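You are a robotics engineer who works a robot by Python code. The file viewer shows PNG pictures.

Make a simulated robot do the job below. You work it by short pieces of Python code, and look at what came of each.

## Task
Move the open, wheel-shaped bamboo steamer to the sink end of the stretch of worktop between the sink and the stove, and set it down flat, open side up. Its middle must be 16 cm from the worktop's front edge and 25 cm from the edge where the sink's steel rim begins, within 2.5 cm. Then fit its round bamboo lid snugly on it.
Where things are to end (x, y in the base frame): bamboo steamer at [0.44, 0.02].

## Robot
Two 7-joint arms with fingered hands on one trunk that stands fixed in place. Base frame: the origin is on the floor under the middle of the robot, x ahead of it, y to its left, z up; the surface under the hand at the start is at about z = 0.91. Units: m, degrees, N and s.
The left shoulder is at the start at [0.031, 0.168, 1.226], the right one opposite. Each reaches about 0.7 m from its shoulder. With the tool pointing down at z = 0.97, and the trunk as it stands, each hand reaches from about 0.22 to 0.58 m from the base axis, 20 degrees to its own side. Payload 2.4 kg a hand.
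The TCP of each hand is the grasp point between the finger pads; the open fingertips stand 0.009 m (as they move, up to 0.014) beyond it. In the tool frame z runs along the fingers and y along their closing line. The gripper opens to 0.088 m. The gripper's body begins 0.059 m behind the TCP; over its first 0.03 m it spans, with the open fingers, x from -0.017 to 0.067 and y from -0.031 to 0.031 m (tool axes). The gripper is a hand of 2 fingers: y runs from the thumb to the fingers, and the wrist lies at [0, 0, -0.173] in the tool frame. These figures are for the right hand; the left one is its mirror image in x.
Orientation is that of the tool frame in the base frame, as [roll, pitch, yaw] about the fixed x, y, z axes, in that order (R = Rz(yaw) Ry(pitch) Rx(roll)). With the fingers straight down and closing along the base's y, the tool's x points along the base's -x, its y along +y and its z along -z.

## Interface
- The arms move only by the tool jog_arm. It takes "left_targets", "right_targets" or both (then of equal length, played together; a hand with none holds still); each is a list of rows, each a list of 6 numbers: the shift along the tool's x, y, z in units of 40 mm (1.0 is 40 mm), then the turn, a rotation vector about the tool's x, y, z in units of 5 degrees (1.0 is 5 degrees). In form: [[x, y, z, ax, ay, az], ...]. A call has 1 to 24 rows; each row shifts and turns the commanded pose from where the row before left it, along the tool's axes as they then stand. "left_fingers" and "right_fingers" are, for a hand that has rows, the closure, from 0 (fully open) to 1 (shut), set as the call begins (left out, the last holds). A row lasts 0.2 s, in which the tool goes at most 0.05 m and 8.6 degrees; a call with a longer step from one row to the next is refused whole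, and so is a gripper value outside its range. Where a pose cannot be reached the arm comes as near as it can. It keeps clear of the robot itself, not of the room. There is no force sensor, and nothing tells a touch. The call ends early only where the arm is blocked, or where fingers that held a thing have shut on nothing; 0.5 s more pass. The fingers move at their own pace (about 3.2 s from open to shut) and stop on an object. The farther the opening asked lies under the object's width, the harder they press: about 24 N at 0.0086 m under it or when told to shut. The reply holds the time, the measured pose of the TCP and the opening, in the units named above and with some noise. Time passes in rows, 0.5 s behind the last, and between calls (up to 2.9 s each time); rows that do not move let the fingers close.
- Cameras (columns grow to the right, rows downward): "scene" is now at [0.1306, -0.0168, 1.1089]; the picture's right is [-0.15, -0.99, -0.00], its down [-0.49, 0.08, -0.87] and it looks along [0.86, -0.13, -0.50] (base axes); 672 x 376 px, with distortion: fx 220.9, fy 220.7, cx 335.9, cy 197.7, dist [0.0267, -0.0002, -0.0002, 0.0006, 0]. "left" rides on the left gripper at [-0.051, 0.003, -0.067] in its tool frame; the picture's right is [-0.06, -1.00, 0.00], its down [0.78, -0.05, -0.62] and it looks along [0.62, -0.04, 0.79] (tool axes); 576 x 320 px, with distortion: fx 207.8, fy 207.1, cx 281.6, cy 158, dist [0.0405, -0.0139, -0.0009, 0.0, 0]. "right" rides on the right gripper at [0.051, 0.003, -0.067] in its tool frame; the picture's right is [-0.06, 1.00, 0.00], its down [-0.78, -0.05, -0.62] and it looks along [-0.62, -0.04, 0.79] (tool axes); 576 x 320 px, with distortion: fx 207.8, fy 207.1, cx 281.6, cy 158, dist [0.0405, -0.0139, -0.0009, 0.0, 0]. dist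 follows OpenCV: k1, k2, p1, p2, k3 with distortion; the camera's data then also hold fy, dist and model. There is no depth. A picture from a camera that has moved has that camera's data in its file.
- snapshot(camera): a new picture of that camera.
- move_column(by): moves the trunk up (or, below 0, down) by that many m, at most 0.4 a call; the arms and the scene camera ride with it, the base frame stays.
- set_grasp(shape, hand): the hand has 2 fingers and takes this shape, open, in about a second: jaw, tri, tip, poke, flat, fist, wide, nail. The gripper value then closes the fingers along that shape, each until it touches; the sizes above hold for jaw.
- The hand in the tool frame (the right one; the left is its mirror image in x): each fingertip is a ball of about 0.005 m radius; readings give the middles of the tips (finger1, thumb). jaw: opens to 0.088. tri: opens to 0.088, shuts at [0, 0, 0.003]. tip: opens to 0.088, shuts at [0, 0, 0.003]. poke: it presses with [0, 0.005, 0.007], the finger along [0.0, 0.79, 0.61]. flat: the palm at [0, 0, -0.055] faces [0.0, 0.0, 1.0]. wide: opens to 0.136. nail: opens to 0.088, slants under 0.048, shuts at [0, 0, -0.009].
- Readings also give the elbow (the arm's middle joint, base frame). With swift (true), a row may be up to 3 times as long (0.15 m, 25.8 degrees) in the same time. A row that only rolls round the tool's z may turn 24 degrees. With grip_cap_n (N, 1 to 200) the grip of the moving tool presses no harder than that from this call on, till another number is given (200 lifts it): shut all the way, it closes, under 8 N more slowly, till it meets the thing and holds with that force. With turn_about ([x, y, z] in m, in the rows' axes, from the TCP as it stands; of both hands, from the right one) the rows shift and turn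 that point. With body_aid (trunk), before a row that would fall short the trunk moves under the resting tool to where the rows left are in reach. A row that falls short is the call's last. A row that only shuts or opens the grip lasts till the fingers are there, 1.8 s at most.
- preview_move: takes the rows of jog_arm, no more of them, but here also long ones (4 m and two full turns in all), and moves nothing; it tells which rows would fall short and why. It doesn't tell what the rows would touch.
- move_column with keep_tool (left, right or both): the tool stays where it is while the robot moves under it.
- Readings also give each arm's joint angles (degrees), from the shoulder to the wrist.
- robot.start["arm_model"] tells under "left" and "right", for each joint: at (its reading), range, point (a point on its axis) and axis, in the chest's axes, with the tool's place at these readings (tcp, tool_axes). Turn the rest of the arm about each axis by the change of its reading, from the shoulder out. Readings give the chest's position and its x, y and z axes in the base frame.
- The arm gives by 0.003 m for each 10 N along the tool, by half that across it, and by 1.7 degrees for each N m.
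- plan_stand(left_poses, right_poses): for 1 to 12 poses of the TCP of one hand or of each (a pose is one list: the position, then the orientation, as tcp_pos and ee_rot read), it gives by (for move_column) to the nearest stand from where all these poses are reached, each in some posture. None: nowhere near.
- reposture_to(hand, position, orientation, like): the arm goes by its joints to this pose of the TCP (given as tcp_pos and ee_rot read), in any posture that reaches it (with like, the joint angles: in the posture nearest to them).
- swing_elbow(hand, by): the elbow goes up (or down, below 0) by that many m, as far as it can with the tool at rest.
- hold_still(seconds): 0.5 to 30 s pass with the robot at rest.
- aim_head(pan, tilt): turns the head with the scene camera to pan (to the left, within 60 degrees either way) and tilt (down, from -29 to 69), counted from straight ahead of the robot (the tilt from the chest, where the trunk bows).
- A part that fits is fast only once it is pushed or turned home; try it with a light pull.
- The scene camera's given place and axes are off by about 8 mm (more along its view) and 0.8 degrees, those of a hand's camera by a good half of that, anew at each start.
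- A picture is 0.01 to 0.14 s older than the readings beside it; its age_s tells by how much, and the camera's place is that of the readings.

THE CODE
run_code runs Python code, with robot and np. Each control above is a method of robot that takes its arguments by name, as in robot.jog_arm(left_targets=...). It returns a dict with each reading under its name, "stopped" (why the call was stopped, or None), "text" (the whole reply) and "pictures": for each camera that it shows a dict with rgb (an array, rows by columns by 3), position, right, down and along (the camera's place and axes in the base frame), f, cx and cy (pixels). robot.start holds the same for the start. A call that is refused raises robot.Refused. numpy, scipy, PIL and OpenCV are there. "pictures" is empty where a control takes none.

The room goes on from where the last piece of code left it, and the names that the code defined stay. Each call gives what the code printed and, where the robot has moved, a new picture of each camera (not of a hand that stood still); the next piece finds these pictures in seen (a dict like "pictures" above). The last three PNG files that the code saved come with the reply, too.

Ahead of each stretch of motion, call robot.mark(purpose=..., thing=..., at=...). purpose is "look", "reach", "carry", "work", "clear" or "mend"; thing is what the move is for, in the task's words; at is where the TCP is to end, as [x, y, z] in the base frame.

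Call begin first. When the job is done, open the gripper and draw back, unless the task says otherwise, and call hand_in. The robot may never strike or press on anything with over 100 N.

Request:
begin()

```text
The code runs in /workdir/runs/start0.
clock: 0.0
left_tcp_pos: [0.3579, -0.016, 1.177]
left_ee_rot: [179.9, -0.1, -180.0]
left_finger_gap: 0.0878
left_shape: jaw
left_fingertips: [[0.0, 0.0488, 0.0028], [-0.0006, -0.0494, 0.0028]]
left_joint angles: [95.4, 14.1, -67.2, 95.3, -84.8, 113.1, -7.2]
left_elbow: [0.297, 0.2085, 1.2512]
right_tcp_pos: [0.2887, -0.3, 1.1732]
right_ee_rot: [-180.0, -0.1, -180.0]
right_finger_gap: 0.0878
right_shape: jaw
right_fingertips: [[0.0008, 0.0487, 0.0042], [0.0, -0.0494, 0.003]]
right_joint angles: [87.7, 79.5, -56.8, 119.1, 103.9, -115.1, -47.6]
right_elbow: [0.1048, -0.4297, 1.2364]
trunk travel left (down, up): [-0.455, 0.394]
chest position: [0.014, -0.0014, 1.2261]
chest axes: [[0.9989, -0.0003, -0.0459], [0.0004, 1.0, 0.0014], [0.0459, -0.0014, 0.9989]]
head pan, tilt: [-8.8, 29.6]
at 0 s; pictures: scene, right, left
```

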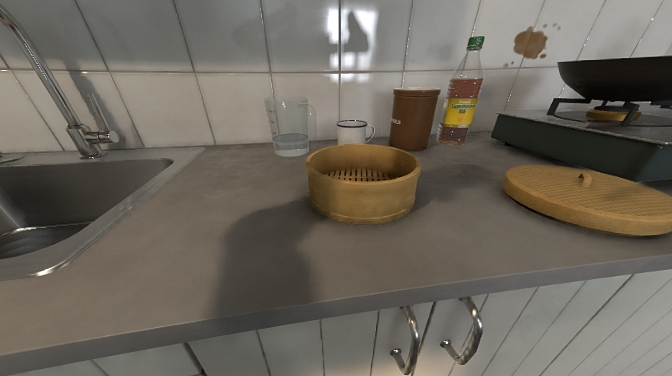

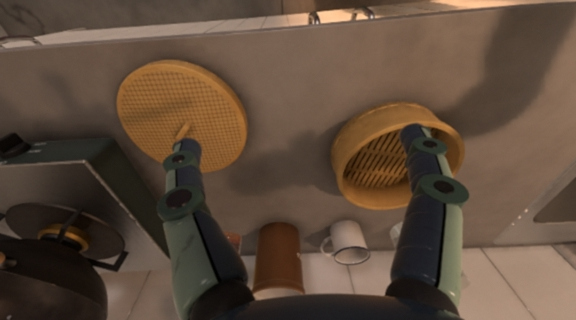

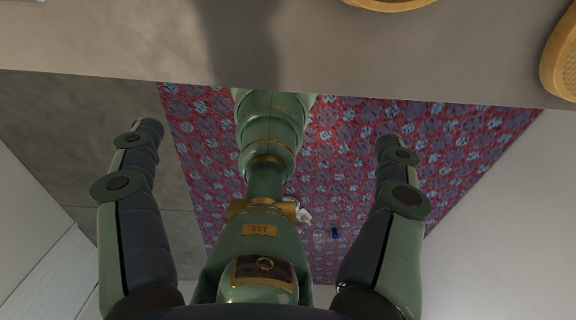

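```python
import cv2, json
from PIL import Image
print(robot.start.keys())
print(robot.start['arm_model'])
P=robot.start['pictures']
for k,v in P.items():
    print(k,{a:b for a,b in v.items() if a!='rgb'})
    Image.fromarray(v['rgb']).resize((v['rgb'].shape[1]*3,v['rgb'].shape[0]*3),Image.BICUBIC).save(f'{k}0.png')
print([m for m in dir(robot) if not m.startswith('_')])
```

```text
dict_keys(['stopped', 'text', 'clock', 'left_tcp_pos', 'left_ee_rot', 'left_finger_gap', 'left_shape', 'left_fingertips', 'left_joint angles', 'left_elbow', 'right_tcp_pos', 'right_ee_rot', 'right_finger_gap', 'right_shape', 'right_fingertips', 'right_joint angles', 'right_elbow', 'trunk travel left (down, up)', 'chest position', 'chest axes', 'head pan, tilt', 'pictures', 'arm_model'])
{'left': {'at': [95.39, 14.05, -67.19, 95.27, -84.77, 113.07, -7.19], 'range': [[-66.0, 170.0], [-23.0, 147.0], [-147.0, 147.0], [2.0, 144.0], [-164.0, 164.0], [-115.0, 115.0], [-172.0, 172.0]], 'point': [[0.0162, 0.1054, 0.0001], [0.0162, 0.1695, 0.0], [0.0945, 0.1892, 0.0076], [0.2823, 0.2107, 0.0366], [0.3169, 0.1422, 0.0721], [0.3331, -0.0126, 0.1397], [0.3358, -0.0127, 0.0848]], 'axis': [[-0.0001, -1.0, 0.0014], [-0.097, 0.0014, 0.9953], [-0.9655, -0.2429, -0.0938], [0.1831, -0.3774, -0.9078], [-0.0957, 0.9121, -0.3985], [0.991, 0.1248, 0.0476], [-0.0482, 0.0018, 0.9988]], 'slides': [False, False, False, False, False, False, False], 'tcp': [0.3414, -0.0129, -0.0332], 'tool_axes': [[-0.9988, 0.0004, -0.0482], [0.0004, 1.0, -0.0017], [0.0482, -0.0018, -0.9988]]}, 'right': {'at': [87.73, 79.48, -56.77, 119.12, 103.9, -115.15, -47.57], 'range': [[-66.0, 170.0], [-23.0, 147.0], [-147.0, 147.0], [2.0, 144.0], [-164.0, 164.0], [-115.0, 115.0], [-172.0, 172.0]], 'point': [[0.0162, -0.102, 0.0004], [0.0162, -0.1661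, 0.0005], [0.031, -0.2459, 0.0001], [0.0886, -0.4277, 0.0133], [0.1559, -0.4004, 0.0564], [0.2656, -0.2964, 0.1335], [0.2683, -0.2966, 0.0786]], 'axis': [[-0.0001, -1.0, 0.0014], [-0.0365, -0.0014, -0.9993], [0.1824, -0.9832, -0.0053], [-0.5079, -0.0988, 0.8557], [0.6467, 0.6125, 0.4545], [0.6744, -0.7376, 0.0344], [0.0477, -0.0029, -0.9989]], 'slides': [False, False, False, False, False, False, False], 'tcp': [0.2739, -0.2969, -0.0394], 'tool_axes': [[-0.9989, -0.0008, -0.0477], [-0.0006, 1.0, -0.0029], [0.0477, -0.0029, -0.9989]]}}
scene {'position': array([ 0.1306, -0.0168,  1.1089]), 'right': array([-1.533e-01, -9.882e-01, -9.000e-04]), 'down': array([-0.4907,  0.0769, -0.8679]), 'along': array([ 0.8577, -0.1326, -0.4967]), 'f': 220.9, 'cx': 335.9, 'cy': 197.7, 'fy': 220.7, 'dist': array([ 0.0267, -0.0002, -0.0002,  0.0006,  0.    ]), 'model': 'radial', 'age_s': 0.032}
right {'position': array([ 0.2397, -0.2969,  1.2405]), 'right': array([6.170e-02, 9.981e-01, 2.000e-04]), 'down': array([ 0.7855, -0.0487,  0.6169]), 'along': array([ 0.6157, -0.0379, -0.7871]), 'f': 207.8, 'cx': 281.6, 'cy': 158.0, 'fy': 207.1, 'dist': array([ 0.0405, -0.0139, -0.0009,  0.    ,  0.    ]), 'model': 'radial', 'age_s': 0.042}
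left {'position': array([ 0.4097, -0.0141,  1.2445]), 'right': array([ 0.0618, -0.9981, -0.    ]), 'down': array([-0.7837, -0.0486,  0.6192]), 'along': array([-0.618 , -0.0383, -0.7853]), 'f': 207.8, 'cx': 281.6, 'cy': 158.0, 'fy': 207.1, 'dist': array([ 0.0405, -0.0139, -0.0009,  0.    ,  0.    ]), 'model': 'radial', 'age_s': 0.034}
['Refused', 'start']
at 0 s; pictures: right0.png, left0.png
```

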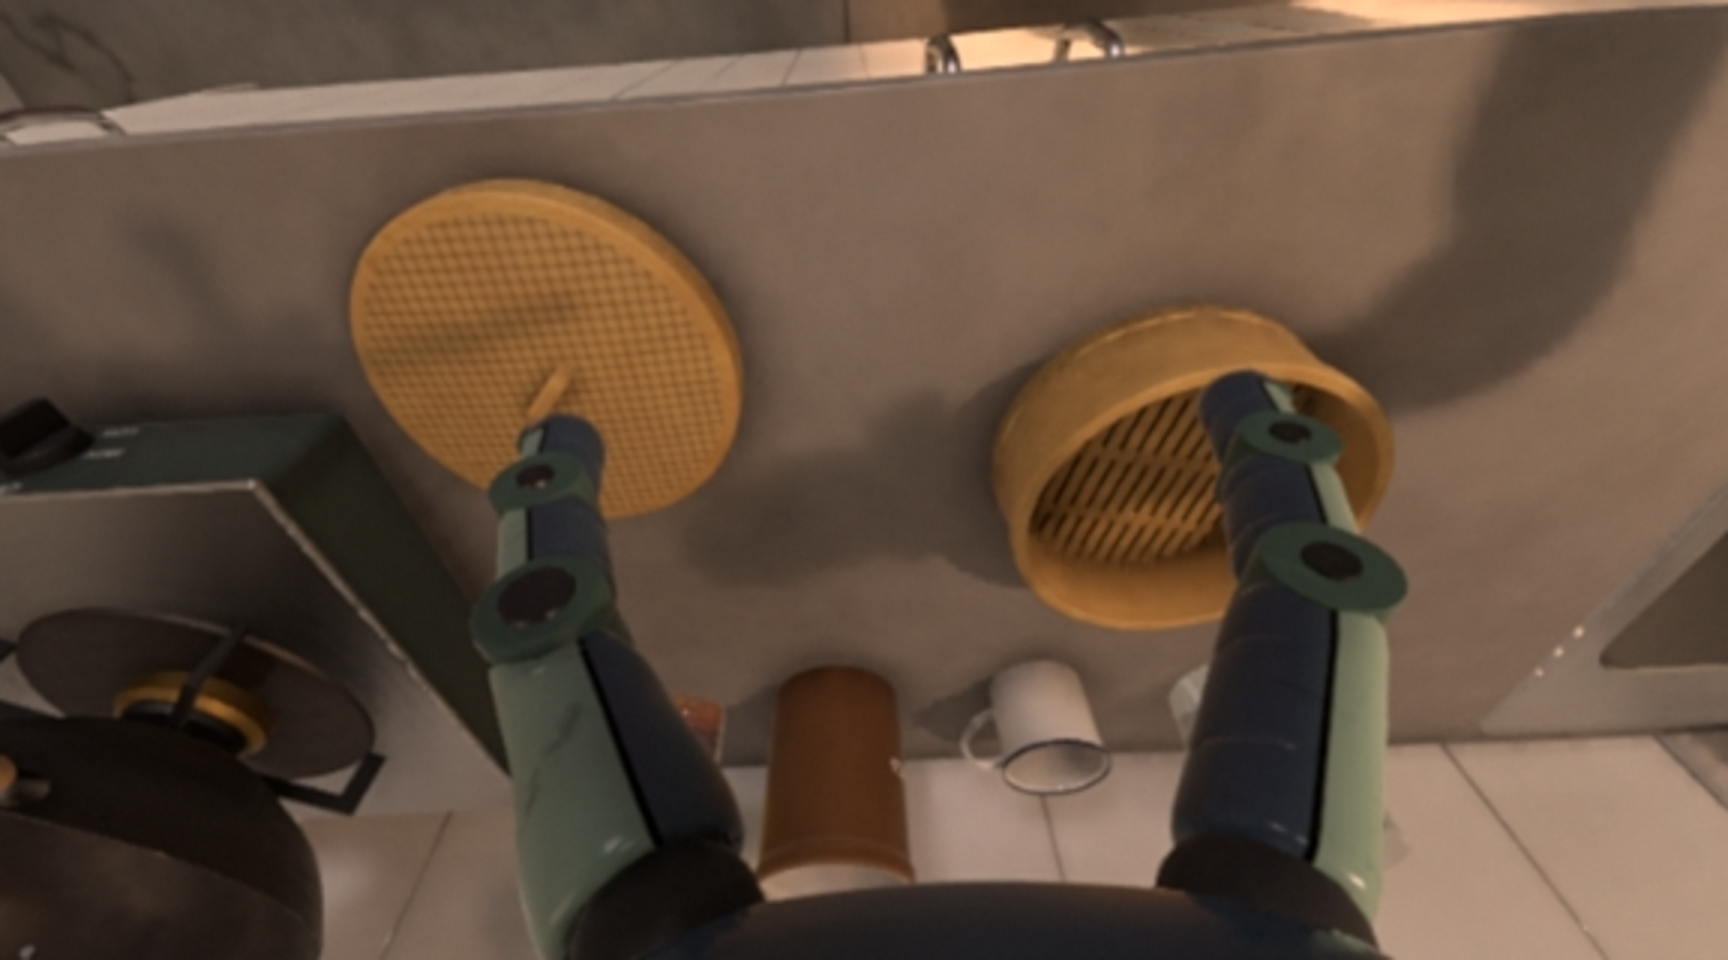

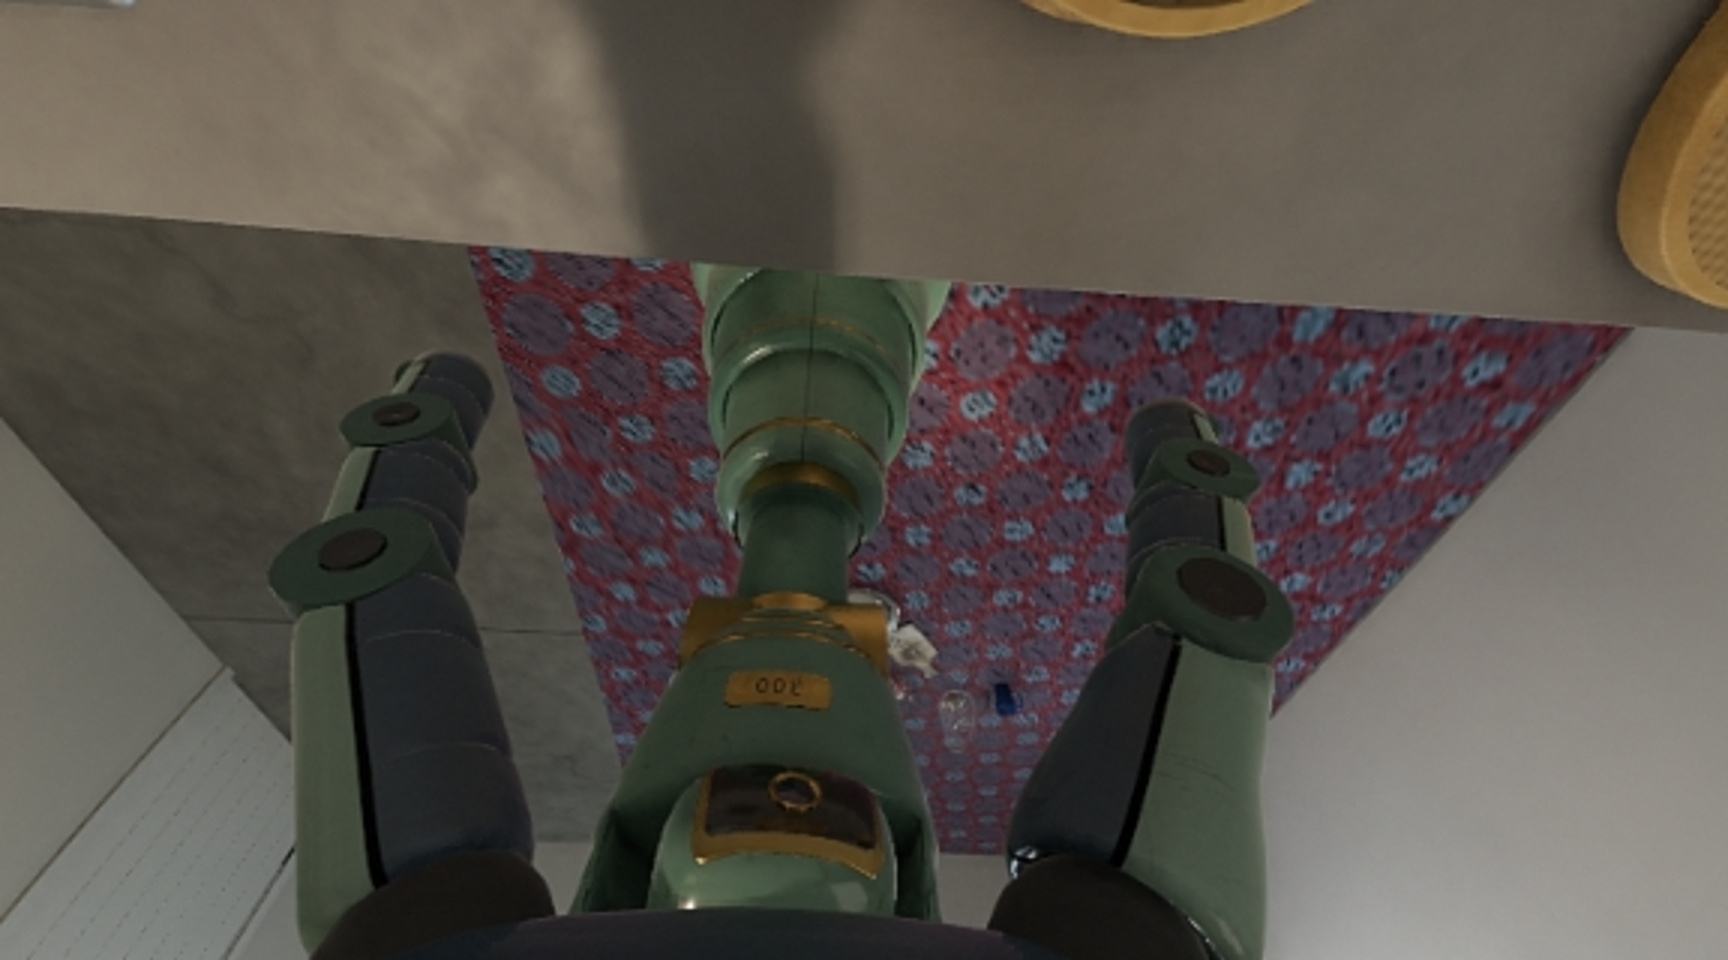

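View /workdir/runs/start0/scene0.png

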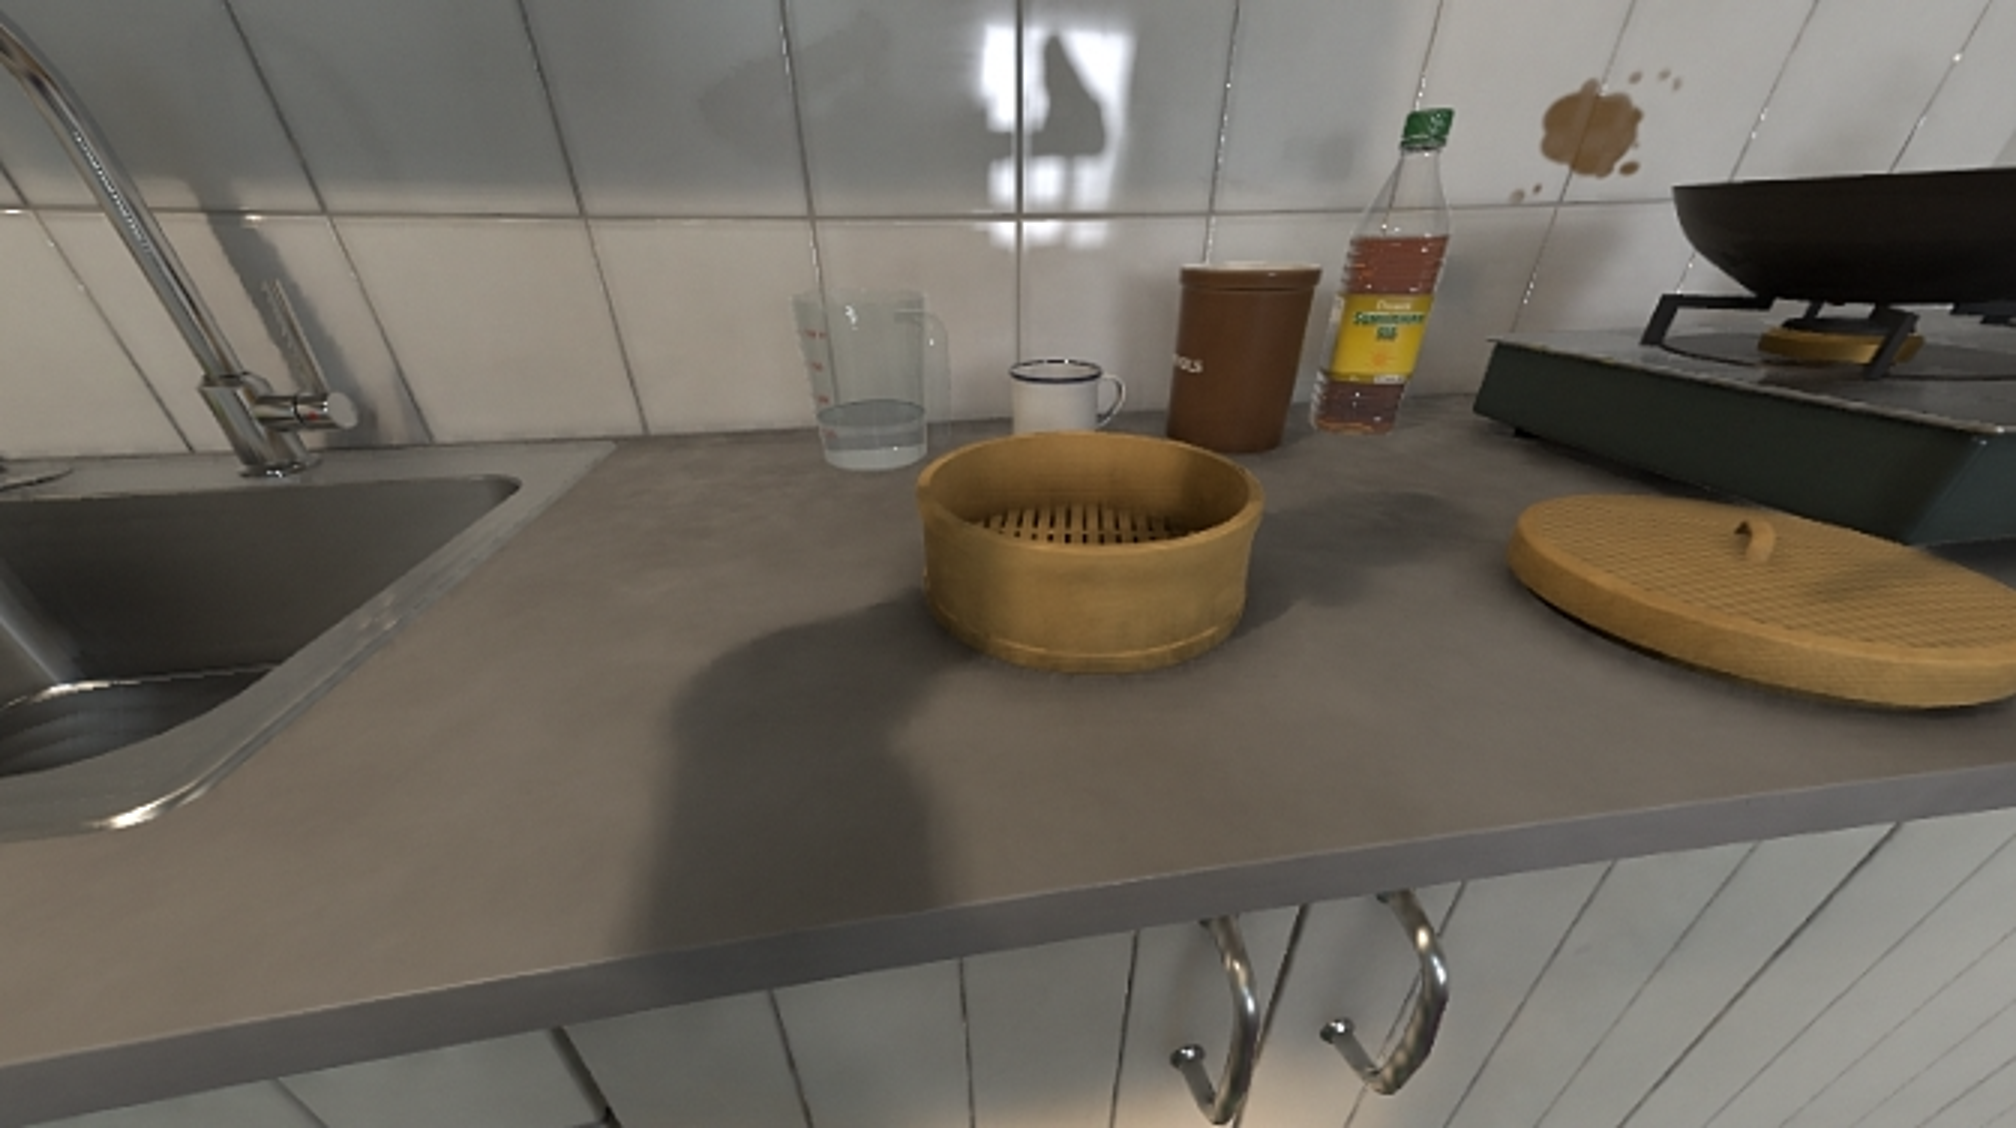

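```python
from scipy.spatial.transform import Rotation as Rot
from scipy.optimize import least_squares
def Kd(c): return np.array([[c['f'],0,c['cx']],[0,c['fy'],c['cy']],[0,0,1.]]), np.array(c['dist'],float)
def Rc(c): return np.array([c['right'],c['down'],c['along']],float)
def ray(c,uv):
    K,d=Kd(c); uv=np.array(uv,float).reshape(-1,1,2)
    n=cv2.undistortPointsIter(uv,K,d,None,None,(cv2.TERM_CRITERIA_COUNT|cv2.TERM_CRITERIA_EPS,50,1e-9)).reshape(-1,2)
    r=np.c_[n,np.ones(len(n))]@Rc(c)
    return r/np.linalg.norm(r,axis=1)[:,None]
def onz(c,uv,z):
    r=ray(c,uv); p=np.array(c['position']); return p+r*((z-p[2])/r[:,2])[:,None]
def proj(c,X):
    K,d=Kd(c); X=(np.array(X,float).reshape(-1,3)-c['position'])@Rc(c).T
    return cv2.projectPoints(X,np.zeros(3),np.zeros(3),K,d)[0].reshape(-1,2)
def tri(obs):
    A=np.zeros((3,3));b=np.zeros(3)
    for c,uv in obs:
        r=ray(c,uv)[0];M=np.eye(3)-np.outer(r,r);A+=M;b+=M@c['position']
    X=np.linalg.solve(A,b)
    return X,[proj(c,X)[0]-uv for c,uv in obs]
def u3(p,s=3): return (np.array(p,float)+0.5)/s-0.5
def crop(c,box,s,name,pts=None):
    x0,y0,x1,y1=box
    im=cv2.resize(np.ascontiguousarray(c['rgb'][y0:y1,x0:x1]).astype(np.uint8),None,fx=s,fy=s,interpolation=cv2.INTER_CUBIC)
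    if pts is not None:
        for P_,col in pts:
            for u,v in P_:
                cv2.circle(im,(int(round((u-x0+.5)*s-.5)),int(round((v-y0+.5)*s-.5))),1,col,-1)
    Image.fromarray(im).save(name)
np.set_printoptions(precision=4,suppress=True)
S,Rr,L=P['scene'],P['right'],P['left']
for z in (0.90,0.91,0.92):
    print('z',z)
    print('front scene',onz(S,u3([[0,1066],[500,977],[1000,898],[1500,826],[2000,765]]),z)[:,:2].tolist())
    print('front left',onz(L,u3([[0,206],[470,245],[950,280],[1630,325]]),z)[:,:2])
    print('front right',onz(Rr,u3([[0,158],[500,116],[1000,78],[1700,8]]),z)[:,:2])
    print('sink',onz(S,u3([[615,447],[400,628],[200,797]]),z)[:,:2], onz(Rr,u3([[1480,728],[1720,478]]),z)[:,:2])
print(tri([(S,u3([615,444])),(Rr,u3([1480,728]))]))
print('loop top',tri([(S,u3([1755,521])),(Rr,u3([548,398]))]))
r=robot.snapshot(camera='scene'); print(r.keys()); print(r['text'])
```

```text
z 0.9
front scene [[0.27567472159171214, 0.24196515751395473], [0.2777263713355096, 0.12147826764854162], [0.27931019939661006, -0.036558999180419126], [0.282067085668366, -0.23340349126591506], [0.28365326211652786, -0.46154775000428333]]
front left [[ 0.2875  0.4145]
 [ 0.2837  0.1806]
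 [ 0.2818 -0.0807]
 [ 0.2764 -0.4759]]
front right [[ 0.2849 -0.7122]
 [ 0.281  -0.4626]
 [ 0.2795 -0.2286]
 [ 0.273   0.0707]]
sink [[0.853  0.2788]
 [0.5066 0.2779]
 [0.3786 0.2757]] [[0.8612 0.2883]
 [0.5463 0.2791]]
z 0.91
front scene [[0.2687300245313142, 0.22957812268801145], [0.27068346222418793, 0.11485891543942041], [0.2721914727620188, -0.035613139956847124], [0.2748163874554236, -0.2230347267247032], [0.27632663396351076, -0.4402577667585062]]
front left [[ 0.2911  0.402 ]
 [ 0.2873  0.1749]
 [ 0.2856 -0.0787]
 [ 0.2802 -0.4625]]
front right [[ 0.2836 -0.7   ]
 [ 0.2798 -0.4577]
 [ 0.2783 -0.2306]
 [ 0.272   0.0599]]
sink [[0.8185 0.2647]
 [0.4886 0.2638]
 [0.3667 0.2617]] [[0.843  0.2711]
 [0.5373 0.2622]]
z 0.92
front scene [[0.2617853274709163, 0.21719108786206817], [0.26364055311286627, 0.10823956323029922], [0.2650727461274276, -0.034667280733275116], [0.26756568924248125, -0.2126659621834914], [0.2690000058104936, -0.4189677835127291]]
front left [[ 0.2946  0.3896]
 [ 0.291   0.1693]
 [ 0.2893 -0.0768]
 [ 0.2841 -0.4491]]
front right [[ 0.2822 -0.6878]
 [ 0.2786 -0.4528]
 [ 0.2772 -0.2326]
 [ 0.271   0.0491]]
sink [[0.7839 0.2505]
 [0.4706 0.2497]
 [0.3549 0.2477]] [[0.8247 0.2539]
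 [0.5283 0.2453]]
(array([0.8499, 0.2772, 0.9051]), [array([-0.3008, -0.3483]), array([-0.4752, -0.3859])])
loop top (array([ 0.3995, -0.4597,  0.9614]), [array([1.0199, 0.411 ]), array([0.5503, 0.6615])])
dict_keys(['stopped', 'text', 'taken', 'pictures'])
taken
at 0 s; pictures: none, as the robot has not moved
```

```python
def snap(cam,n=6):
    ps=[robot.snapshot(camera=cam)['pictures'][cam] for _ in range(n)]
    c=dict(ps[0]); c['rgb']=np.mean([p['rgb'].astype(float) for p in ps],0).round().astype(np.uint8)
    for k in ('position','right','down','along'): c[k]=np.mean([p[k] for p in ps],0)
    return c
S=snap('scene');Rr=snap('right');L=snap('left')
for c in (S,Rr,L): print(c['position'],c['along'])
crop(S,(295,130,435,235),10,'a.png')
crop(S,(490,150,672,250),9,'b.png')
crop(Rr,(105,50,265,185),9,'c.png')
```

```text
[ 0.1306 -0.0168  1.1089] [ 0.8577 -0.1326 -0.4967]
[ 0.2397 -0.2969  1.2405] [ 0.6157 -0.0379 -0.7871]
[ 0.4097 -0.0141  1.2445] [-0.618  -0.0383 -0.7853]
at 0 s; pictures: a.png, b.png, c.png
```

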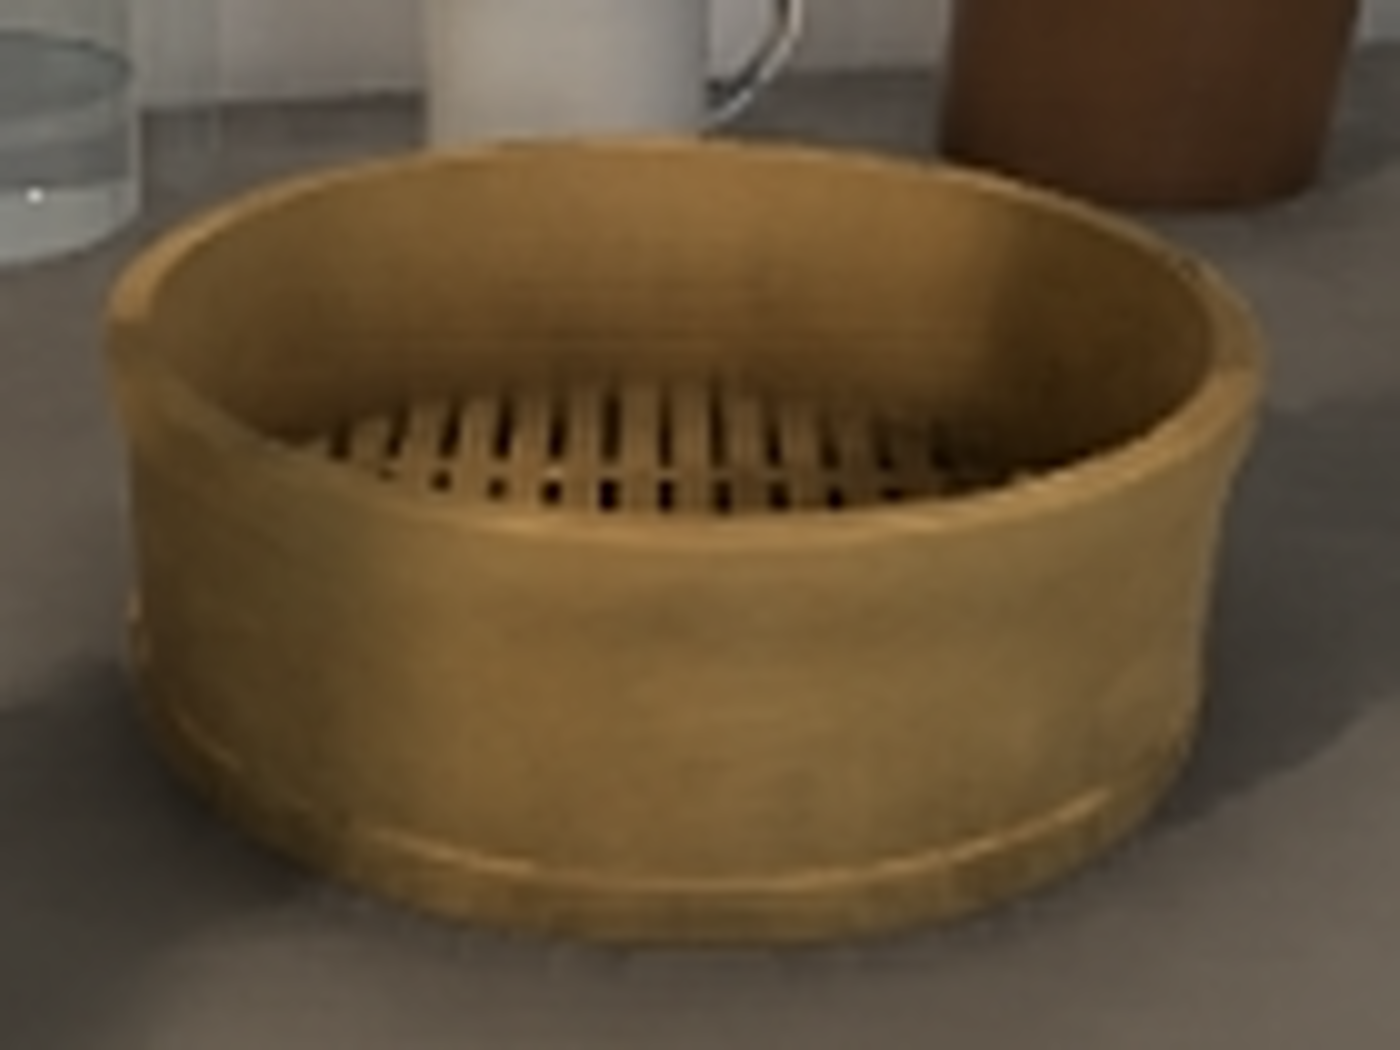

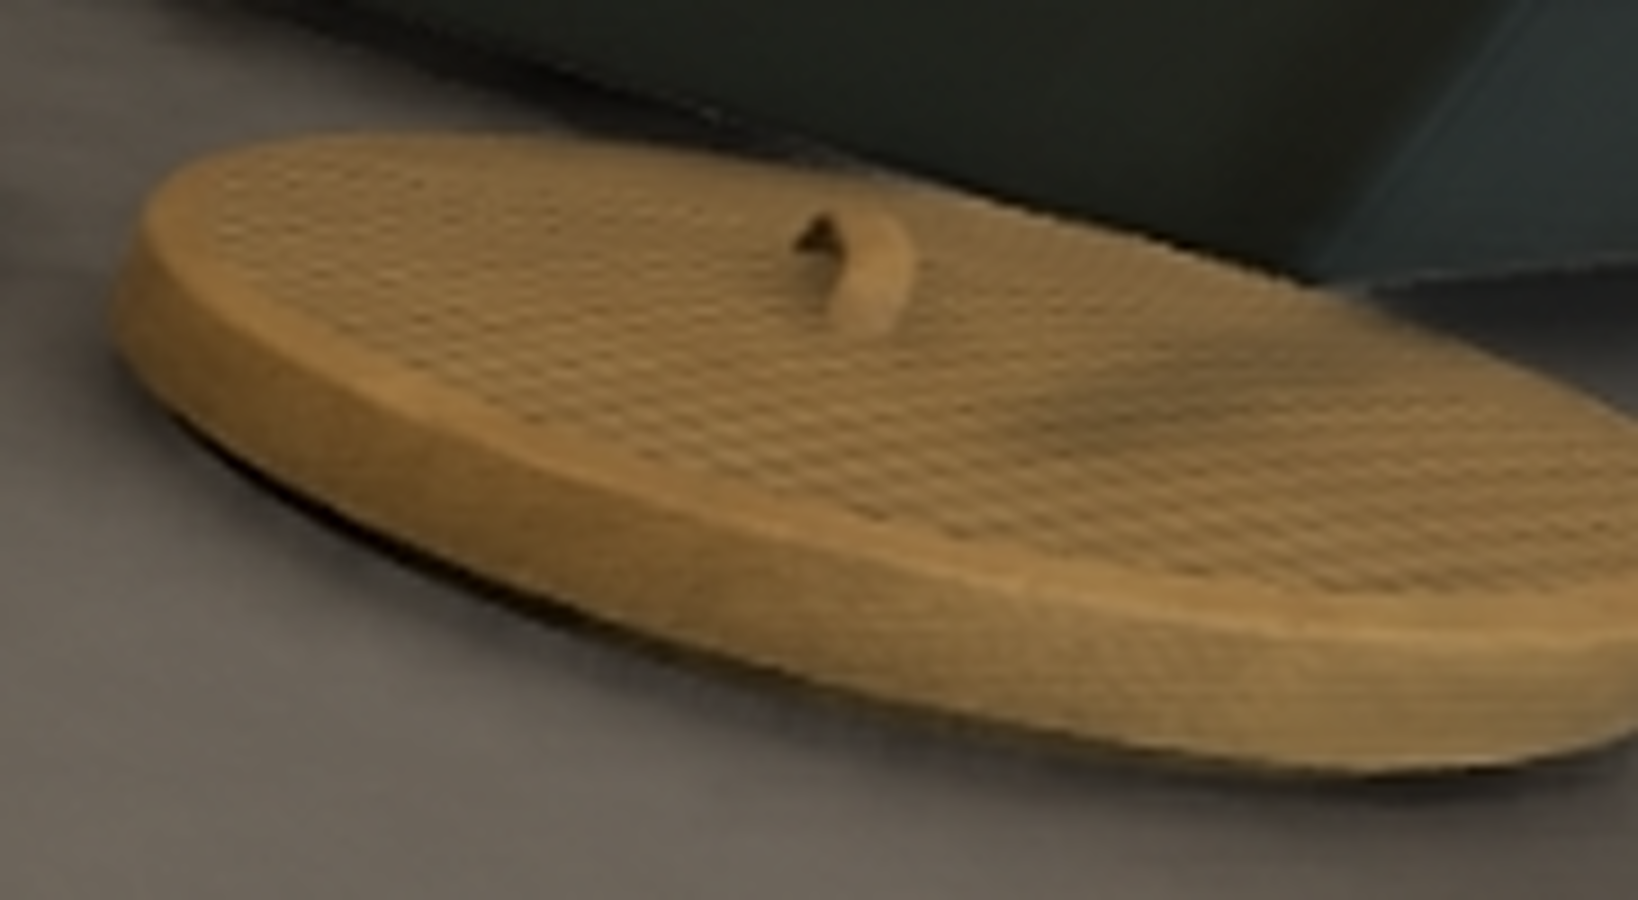

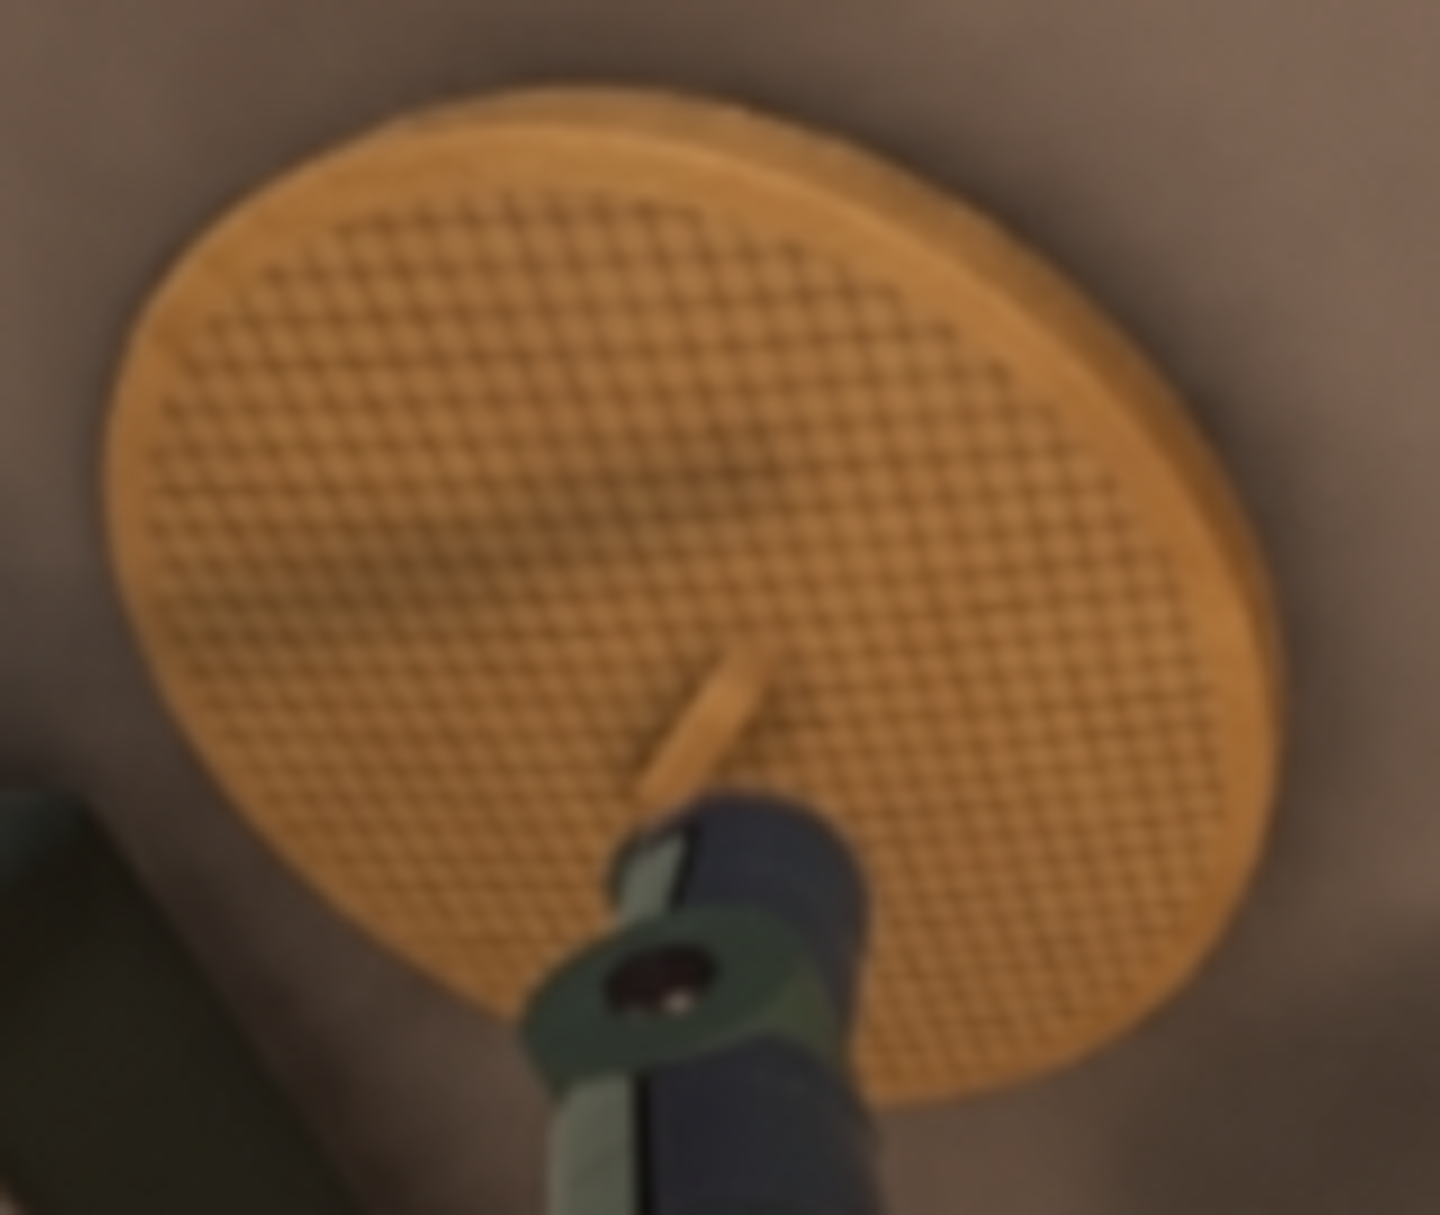

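```python
crop(Rr,(320,92,480,222),9,'a.png')
crop(L,(330,0,576,120),6,'b.png')
```

```text
at 0 s; pictures: a.png, b.png
```

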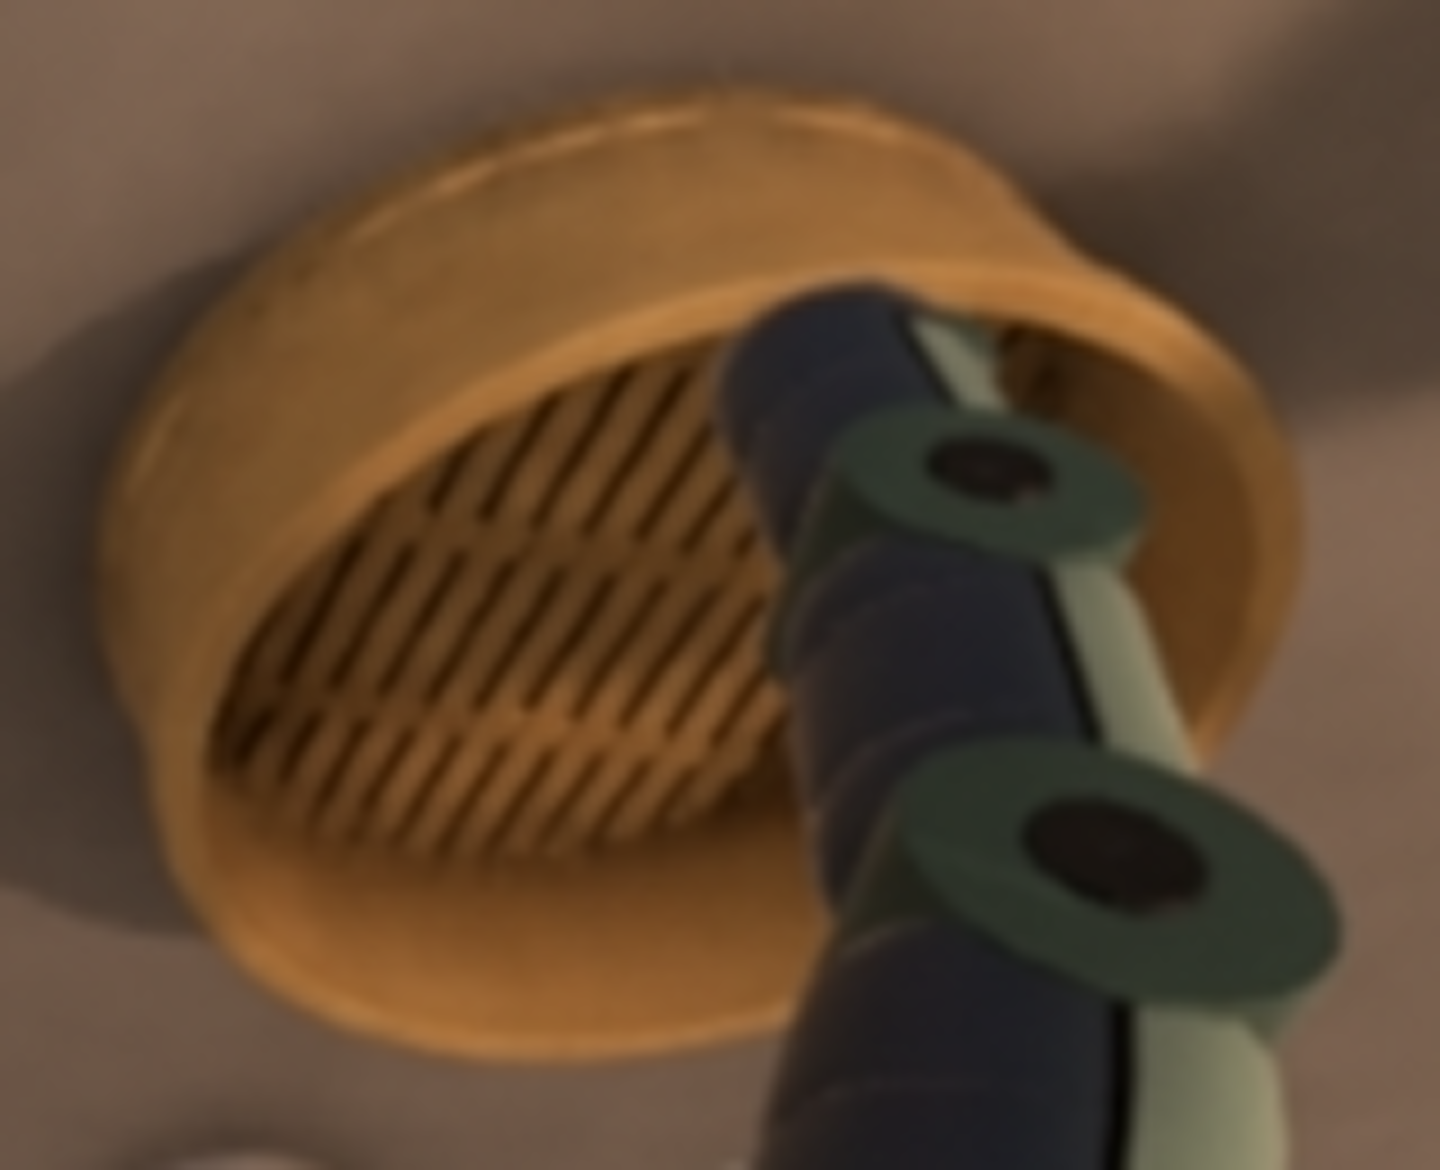

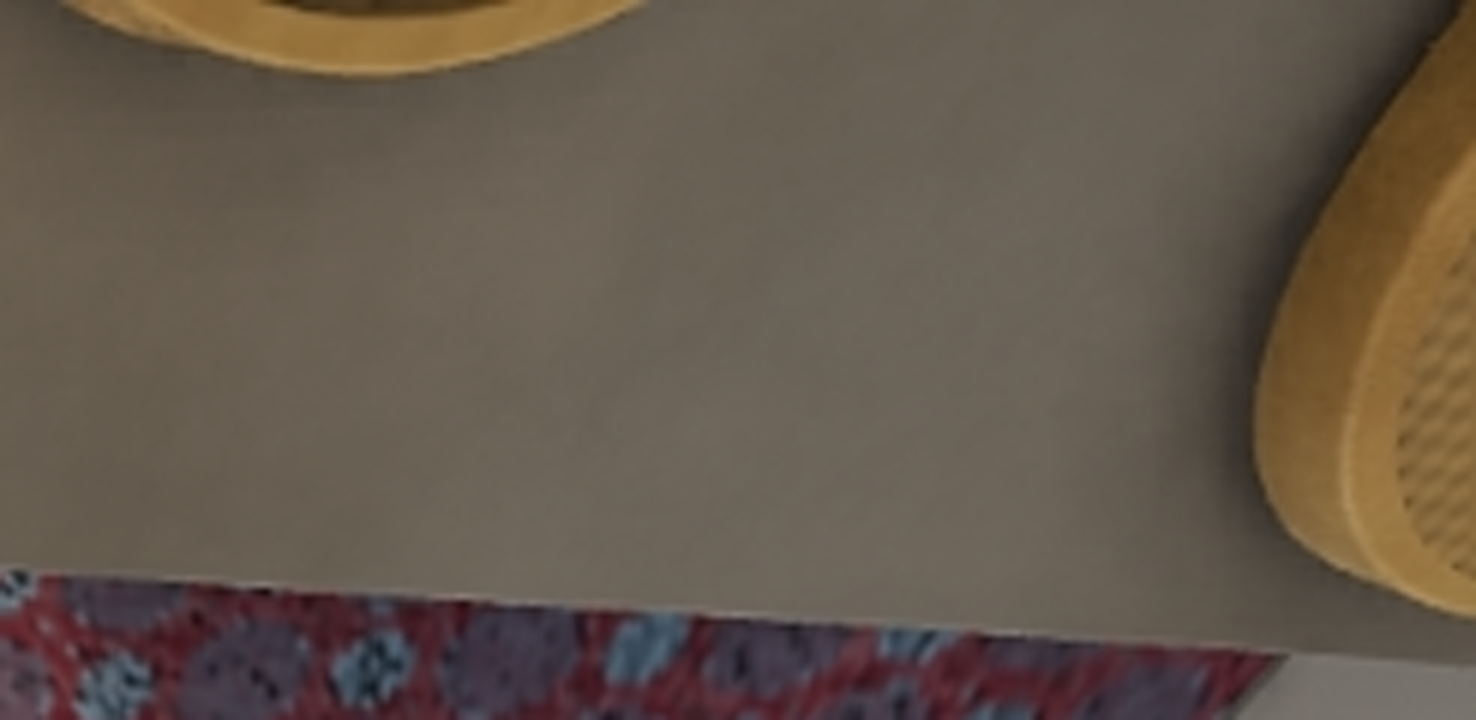

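```python
def cp(pts,o,s): return (np.array(pts,float)+.5)/s-.5+np.array(o)
def corr(c,d):
    c2=dict(c); R=Rc(c)
    c2['position']=np.array(c['position'])+R.T@d[:3]
    R2=Rot.from_rotvec(d[3:]).as_matrix()@R
    c2['right'],c2['down'],c2['along']=R2
    return c2
def circ(x,y,z,r,n=720):
    t=np.linspace(0,2*np.pi,n,endpoint=False); return np.c_[x+r*np.cos(t),y+r*np.sin(t),np.full(n,z)]
def cres(c,uv,x,y,z,r):
    f=lambda u: np.linalg.norm(onz(c,u,z)[:,:2]-[x,y],axis=1)-r
    d=f(uv); gx=(f(uv+[.1,0])-d)/.1; gy=(f(uv+[0,.1])-d)/.1
    return d/np.hypot(gx,gy)
def lres(c,uv,z,fun):
    f=lambda u: fun(onz(c,u,z))
    d=f(uv); gx=(f(uv+[.1,0])-d)/.1; gy=(f(uv+[0,.1])-d)/.1
    return d/np.hypot(gx,gy)
D=[
('s',S,'sto',cp([(108,322),(150,245),(250,185),(400,150),(650,133),(900,150),(1100,205),(1220,275),(1265,350),(700,552),(450,535),(950,535),(1150,465)],(295,130),10)),
('s',S,'sti',cp([(152,305),(200,240),(1212,340),(1170,275),(700,515),(950,497),(1130,440),(450,500),(250,430)],(295,130),10)),
('s',S,'sb',cp([(700,948),(450,920),(950,918),(250,838),(1130,825)],(295,130),10)),
('r',Rr,'sto',cp([(152,770),(200,915),(320,1020),(540,1062),(760,1030),(1230,730),(1303,530),(1250,385),(1120,285),(900,258),(700,285),(500,370),(300,515),(190,650)],(320,92),9)),
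('r',Rr,'sti',cp([(207,770),(250,630),(400,482),(600,370),(1050,322),(1180,390),(1255,540),(1220,690)],(320,92),9)),
('r',Rr,'sb',cp([(100,560),(150,410),(300,235),(500,125),(730,85)],(320,92),9)),
('l',L,'sto',cp([(200,45),(370,76),(520,52),(640,4)],(330,0),6)),
('l',L,'sti',cp([(270,3),(370,18),(480,2)],(330,0),6)),
('s',S,'lt',cp([(145,215),(200,160),(350,132),(200,300),(400,410),(700,520),(1000,590),(1300,632),(1500,642),(1630,630)],(490,150),9)),
('s',S,'lb',cp([(115,330),(200,425),(400,545),(700,650),(1000,720),(1350,772),(1550,755)],(490,150),9)),
('r',Rr,'lt',cp([(105,480),(150,310),(300,175),(520,125),(750,165),(950,275),(1130,450),(1250,650),(1265,820),(1190,985),(1050,1075),(900,1103),(500,1015),(300,870),(160,680)],(105,50),9)),
('r',Rr,'lb',cp([(600,87),(800,125),(1000,230),(1170,400),(1260,570)],(105,50),9)),
('l',L,'lt',cp([(1470,160),(1400,270),(1345,440),(1360,550),(1420,600)],(330,0),6)),
('l',L,'lb',cp([(1450,30),(1350,160),(1275,300),(1255,420),(1285,525)],(330,0),6)),
('s',S,'front',u3([[0,1066],[500,977],[1000,898],[1500,826],[2000,765]])),
('l',L,'front',u3([[0,206],[470,245],[950,280],[1630,325]])),
('r',Rr,'front',u3([[0,158],[500,116],[1000,78],[1700,8]])),
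('s',S,'sink',u3([[615,447],[400,628],[200,797]])),
('r',Rr,'sink',u3([[1480,728],[1720,478]])),
]
names=['zt','sx','sy','sz','ro','ri','rb','lx','ly','lzt','lzb','lr','fx','sky','ang']
x0=np.r_[[.905,.49,-.12,.975,.09,.08,.09,.40,-.455,.935,.915,.09,.28,.272,0],np.zeros(18)]
def res(x,show=False):
    q=dict(zip(names,x)); n=len(names); d={'s':x[n:n+6],'r':x[n+6:n+12],'l':x[n+12:n+18]}
    out=[]
    for k,c,w,uv in D:
        c=corr(c,d[k])
        if w=='sto': r=cres(c,uv,q['sx'],q['sy'],q['sz'],q['ro'])
        if w=='sti': r=cres(c,uv,q['sx'],q['sy'],q['sz'],q['ri'])
        if w=='sb': r=cres(c,uv,q['sx'],q['sy'],q['zt'],q['rb'])
        if w=='lt': r=cres(c,uv,q['lx'],q['ly'],q['lzt'],q['lr'])
        if w=='lb': r=cres(c,uv,q['lx'],q['ly'],q['lzb'],q['lr'])
        if w=='front': r=lres(c,uv,q['zt'],lambda X:X[:,0]+q['ang']*X[:,1]-q['fx'])
        if w=='sink': r=lres(c,uv,q['zt'],lambda X:X[:,1]-q['ang']*(X[:,0]-.44)-q['sky'])
        if show: print(k,w,r.round(1))
        out.append(r/.5)
    for k,s in (('s',1),('r',.55),('l',.55)):
        out.append(d[k]/(s*np.r_[.004,.004,.006,[np.radians(.5)]*3]))
    out.append([(q['zt']-.91)/.004])
    return np.concatenate(out)
sol=least_squares(res,x0,x_scale=.01,diff_step=None,loss='soft_l1')
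res(sol.x,True)
sd=np.sqrt(np.diag(np.linalg.inv(sol.jac.T@sol.jac)))
for n_,v,s_ in zip(names,sol.x,sd): print(n_,round(v,4),round(s_,4))
print(sol.x[len(names):].reshape(3,6))
DC=dict(zip('srl',sol.x[len(names):].reshape(3,6)))
Sc,Rcx=corr(S,DC['s']),corr(Rr,DC['r'])
print('near foot',tri([(Sc,cp([860,338],(490,150),9)),(Rcx,cp([760,650],(105,50),9))]))
print('top',tri([(Sc,cp([862,212],(490,150),9)),(Rcx,cp([680,765],(105,50),9))]))
```

```text
s sto [-0.5 -0.1  0.5  0.2  0.1  0.5  0.3  0.1  0.3  0.7  1.4  0.7 -0.7]
s sti [-0.  -0.   0.2 -0.1 -0.4 -0.3 -0.2  0.6  0.1]
s sb [-0.1  0.1  0.1  0.4  0.3]
r sto [ 1.  -0.5  0.2  0.  -0.3 -0.3 -0.5 -0.8  0.4  0.   0.4 -0.2 -0.2  0.7]
r sti [-0.4  0.4 -0.6 -0.6  0.1 -0.   0.2  0.6]
r sb [-0.1 -0.8 -0.3 -0.   0.2]
l sto [-0.2 -0.   0.1 -0.1]
l sti [ 0.1  0.3 -0.5]
s lt [ 0.3 -0.1  0.1  0.5  0.2  0.6  0.3 -0.1 -0.2 -0.8]
s lb [-0.5 -0.5  0.3 -0.1 -0.5  0.6  0.2]
r lt [ 0.1 -0.1 -0.1  0.3  0.2 -1.1 -2.  -0.3  0.4  1.1  0.6 -0.  -0.  -0.3
 -0.4]
r lb [ 0.5  0.4  0.  -0.5 -0.2]
l lt [-0.4  0.1 -0.3  0.5  0.1]
l lb [-0.5  0.4  0.9 -0.2 -0.2]
s front [-0.3  0.4  0.1  0.5 -0.2]
l front [ 0.2 -0.4  0.4  0.1]
r front [-0.1 -0.4  1.  -1. ]
s sink [-0.4  0.4  0. ]
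r sink [ 0.5 -1.1]
zt 0.9058 0.0035
sx 0.4945 0.0032
sy -0.1176 0.0019
sz 0.9766 0.0031
ro 0.0991 0.001
ri 0.091 0.0009
rb 0.0974 0.0012
lx 0.4029 0.0031
ly -0.4662 0.0038
lzt 0.9378 0.0033
lzb 0.9156 0.0035
lr 0.0982 0.0011
fx 0.2795 0.0025
sky 0.2777 0.0058
ang 0.0023 0.0052
[[-0.0013 -0.0052 -0.0002  0.0046  0.0006 -0.008 ]
 [-0.0004  0.0011  0.0009  0.0002  0.0012 -0.0127]
 [-0.0002  0.0011  0.0039  0.005  -0.0002  0.0144]]
near foot (array([ 0.3881, -0.4522,  0.9447]), [array([-0.4832, -0.213 ]), array([-0.2594, -0.3555])])
top (array([ 0.4032, -0.4649,  0.96  ]), [array([1.0611, 0.4298]), array([0.5811, 0.687 ])])
at 0 s; pictures: none, as the robot has not moved
```

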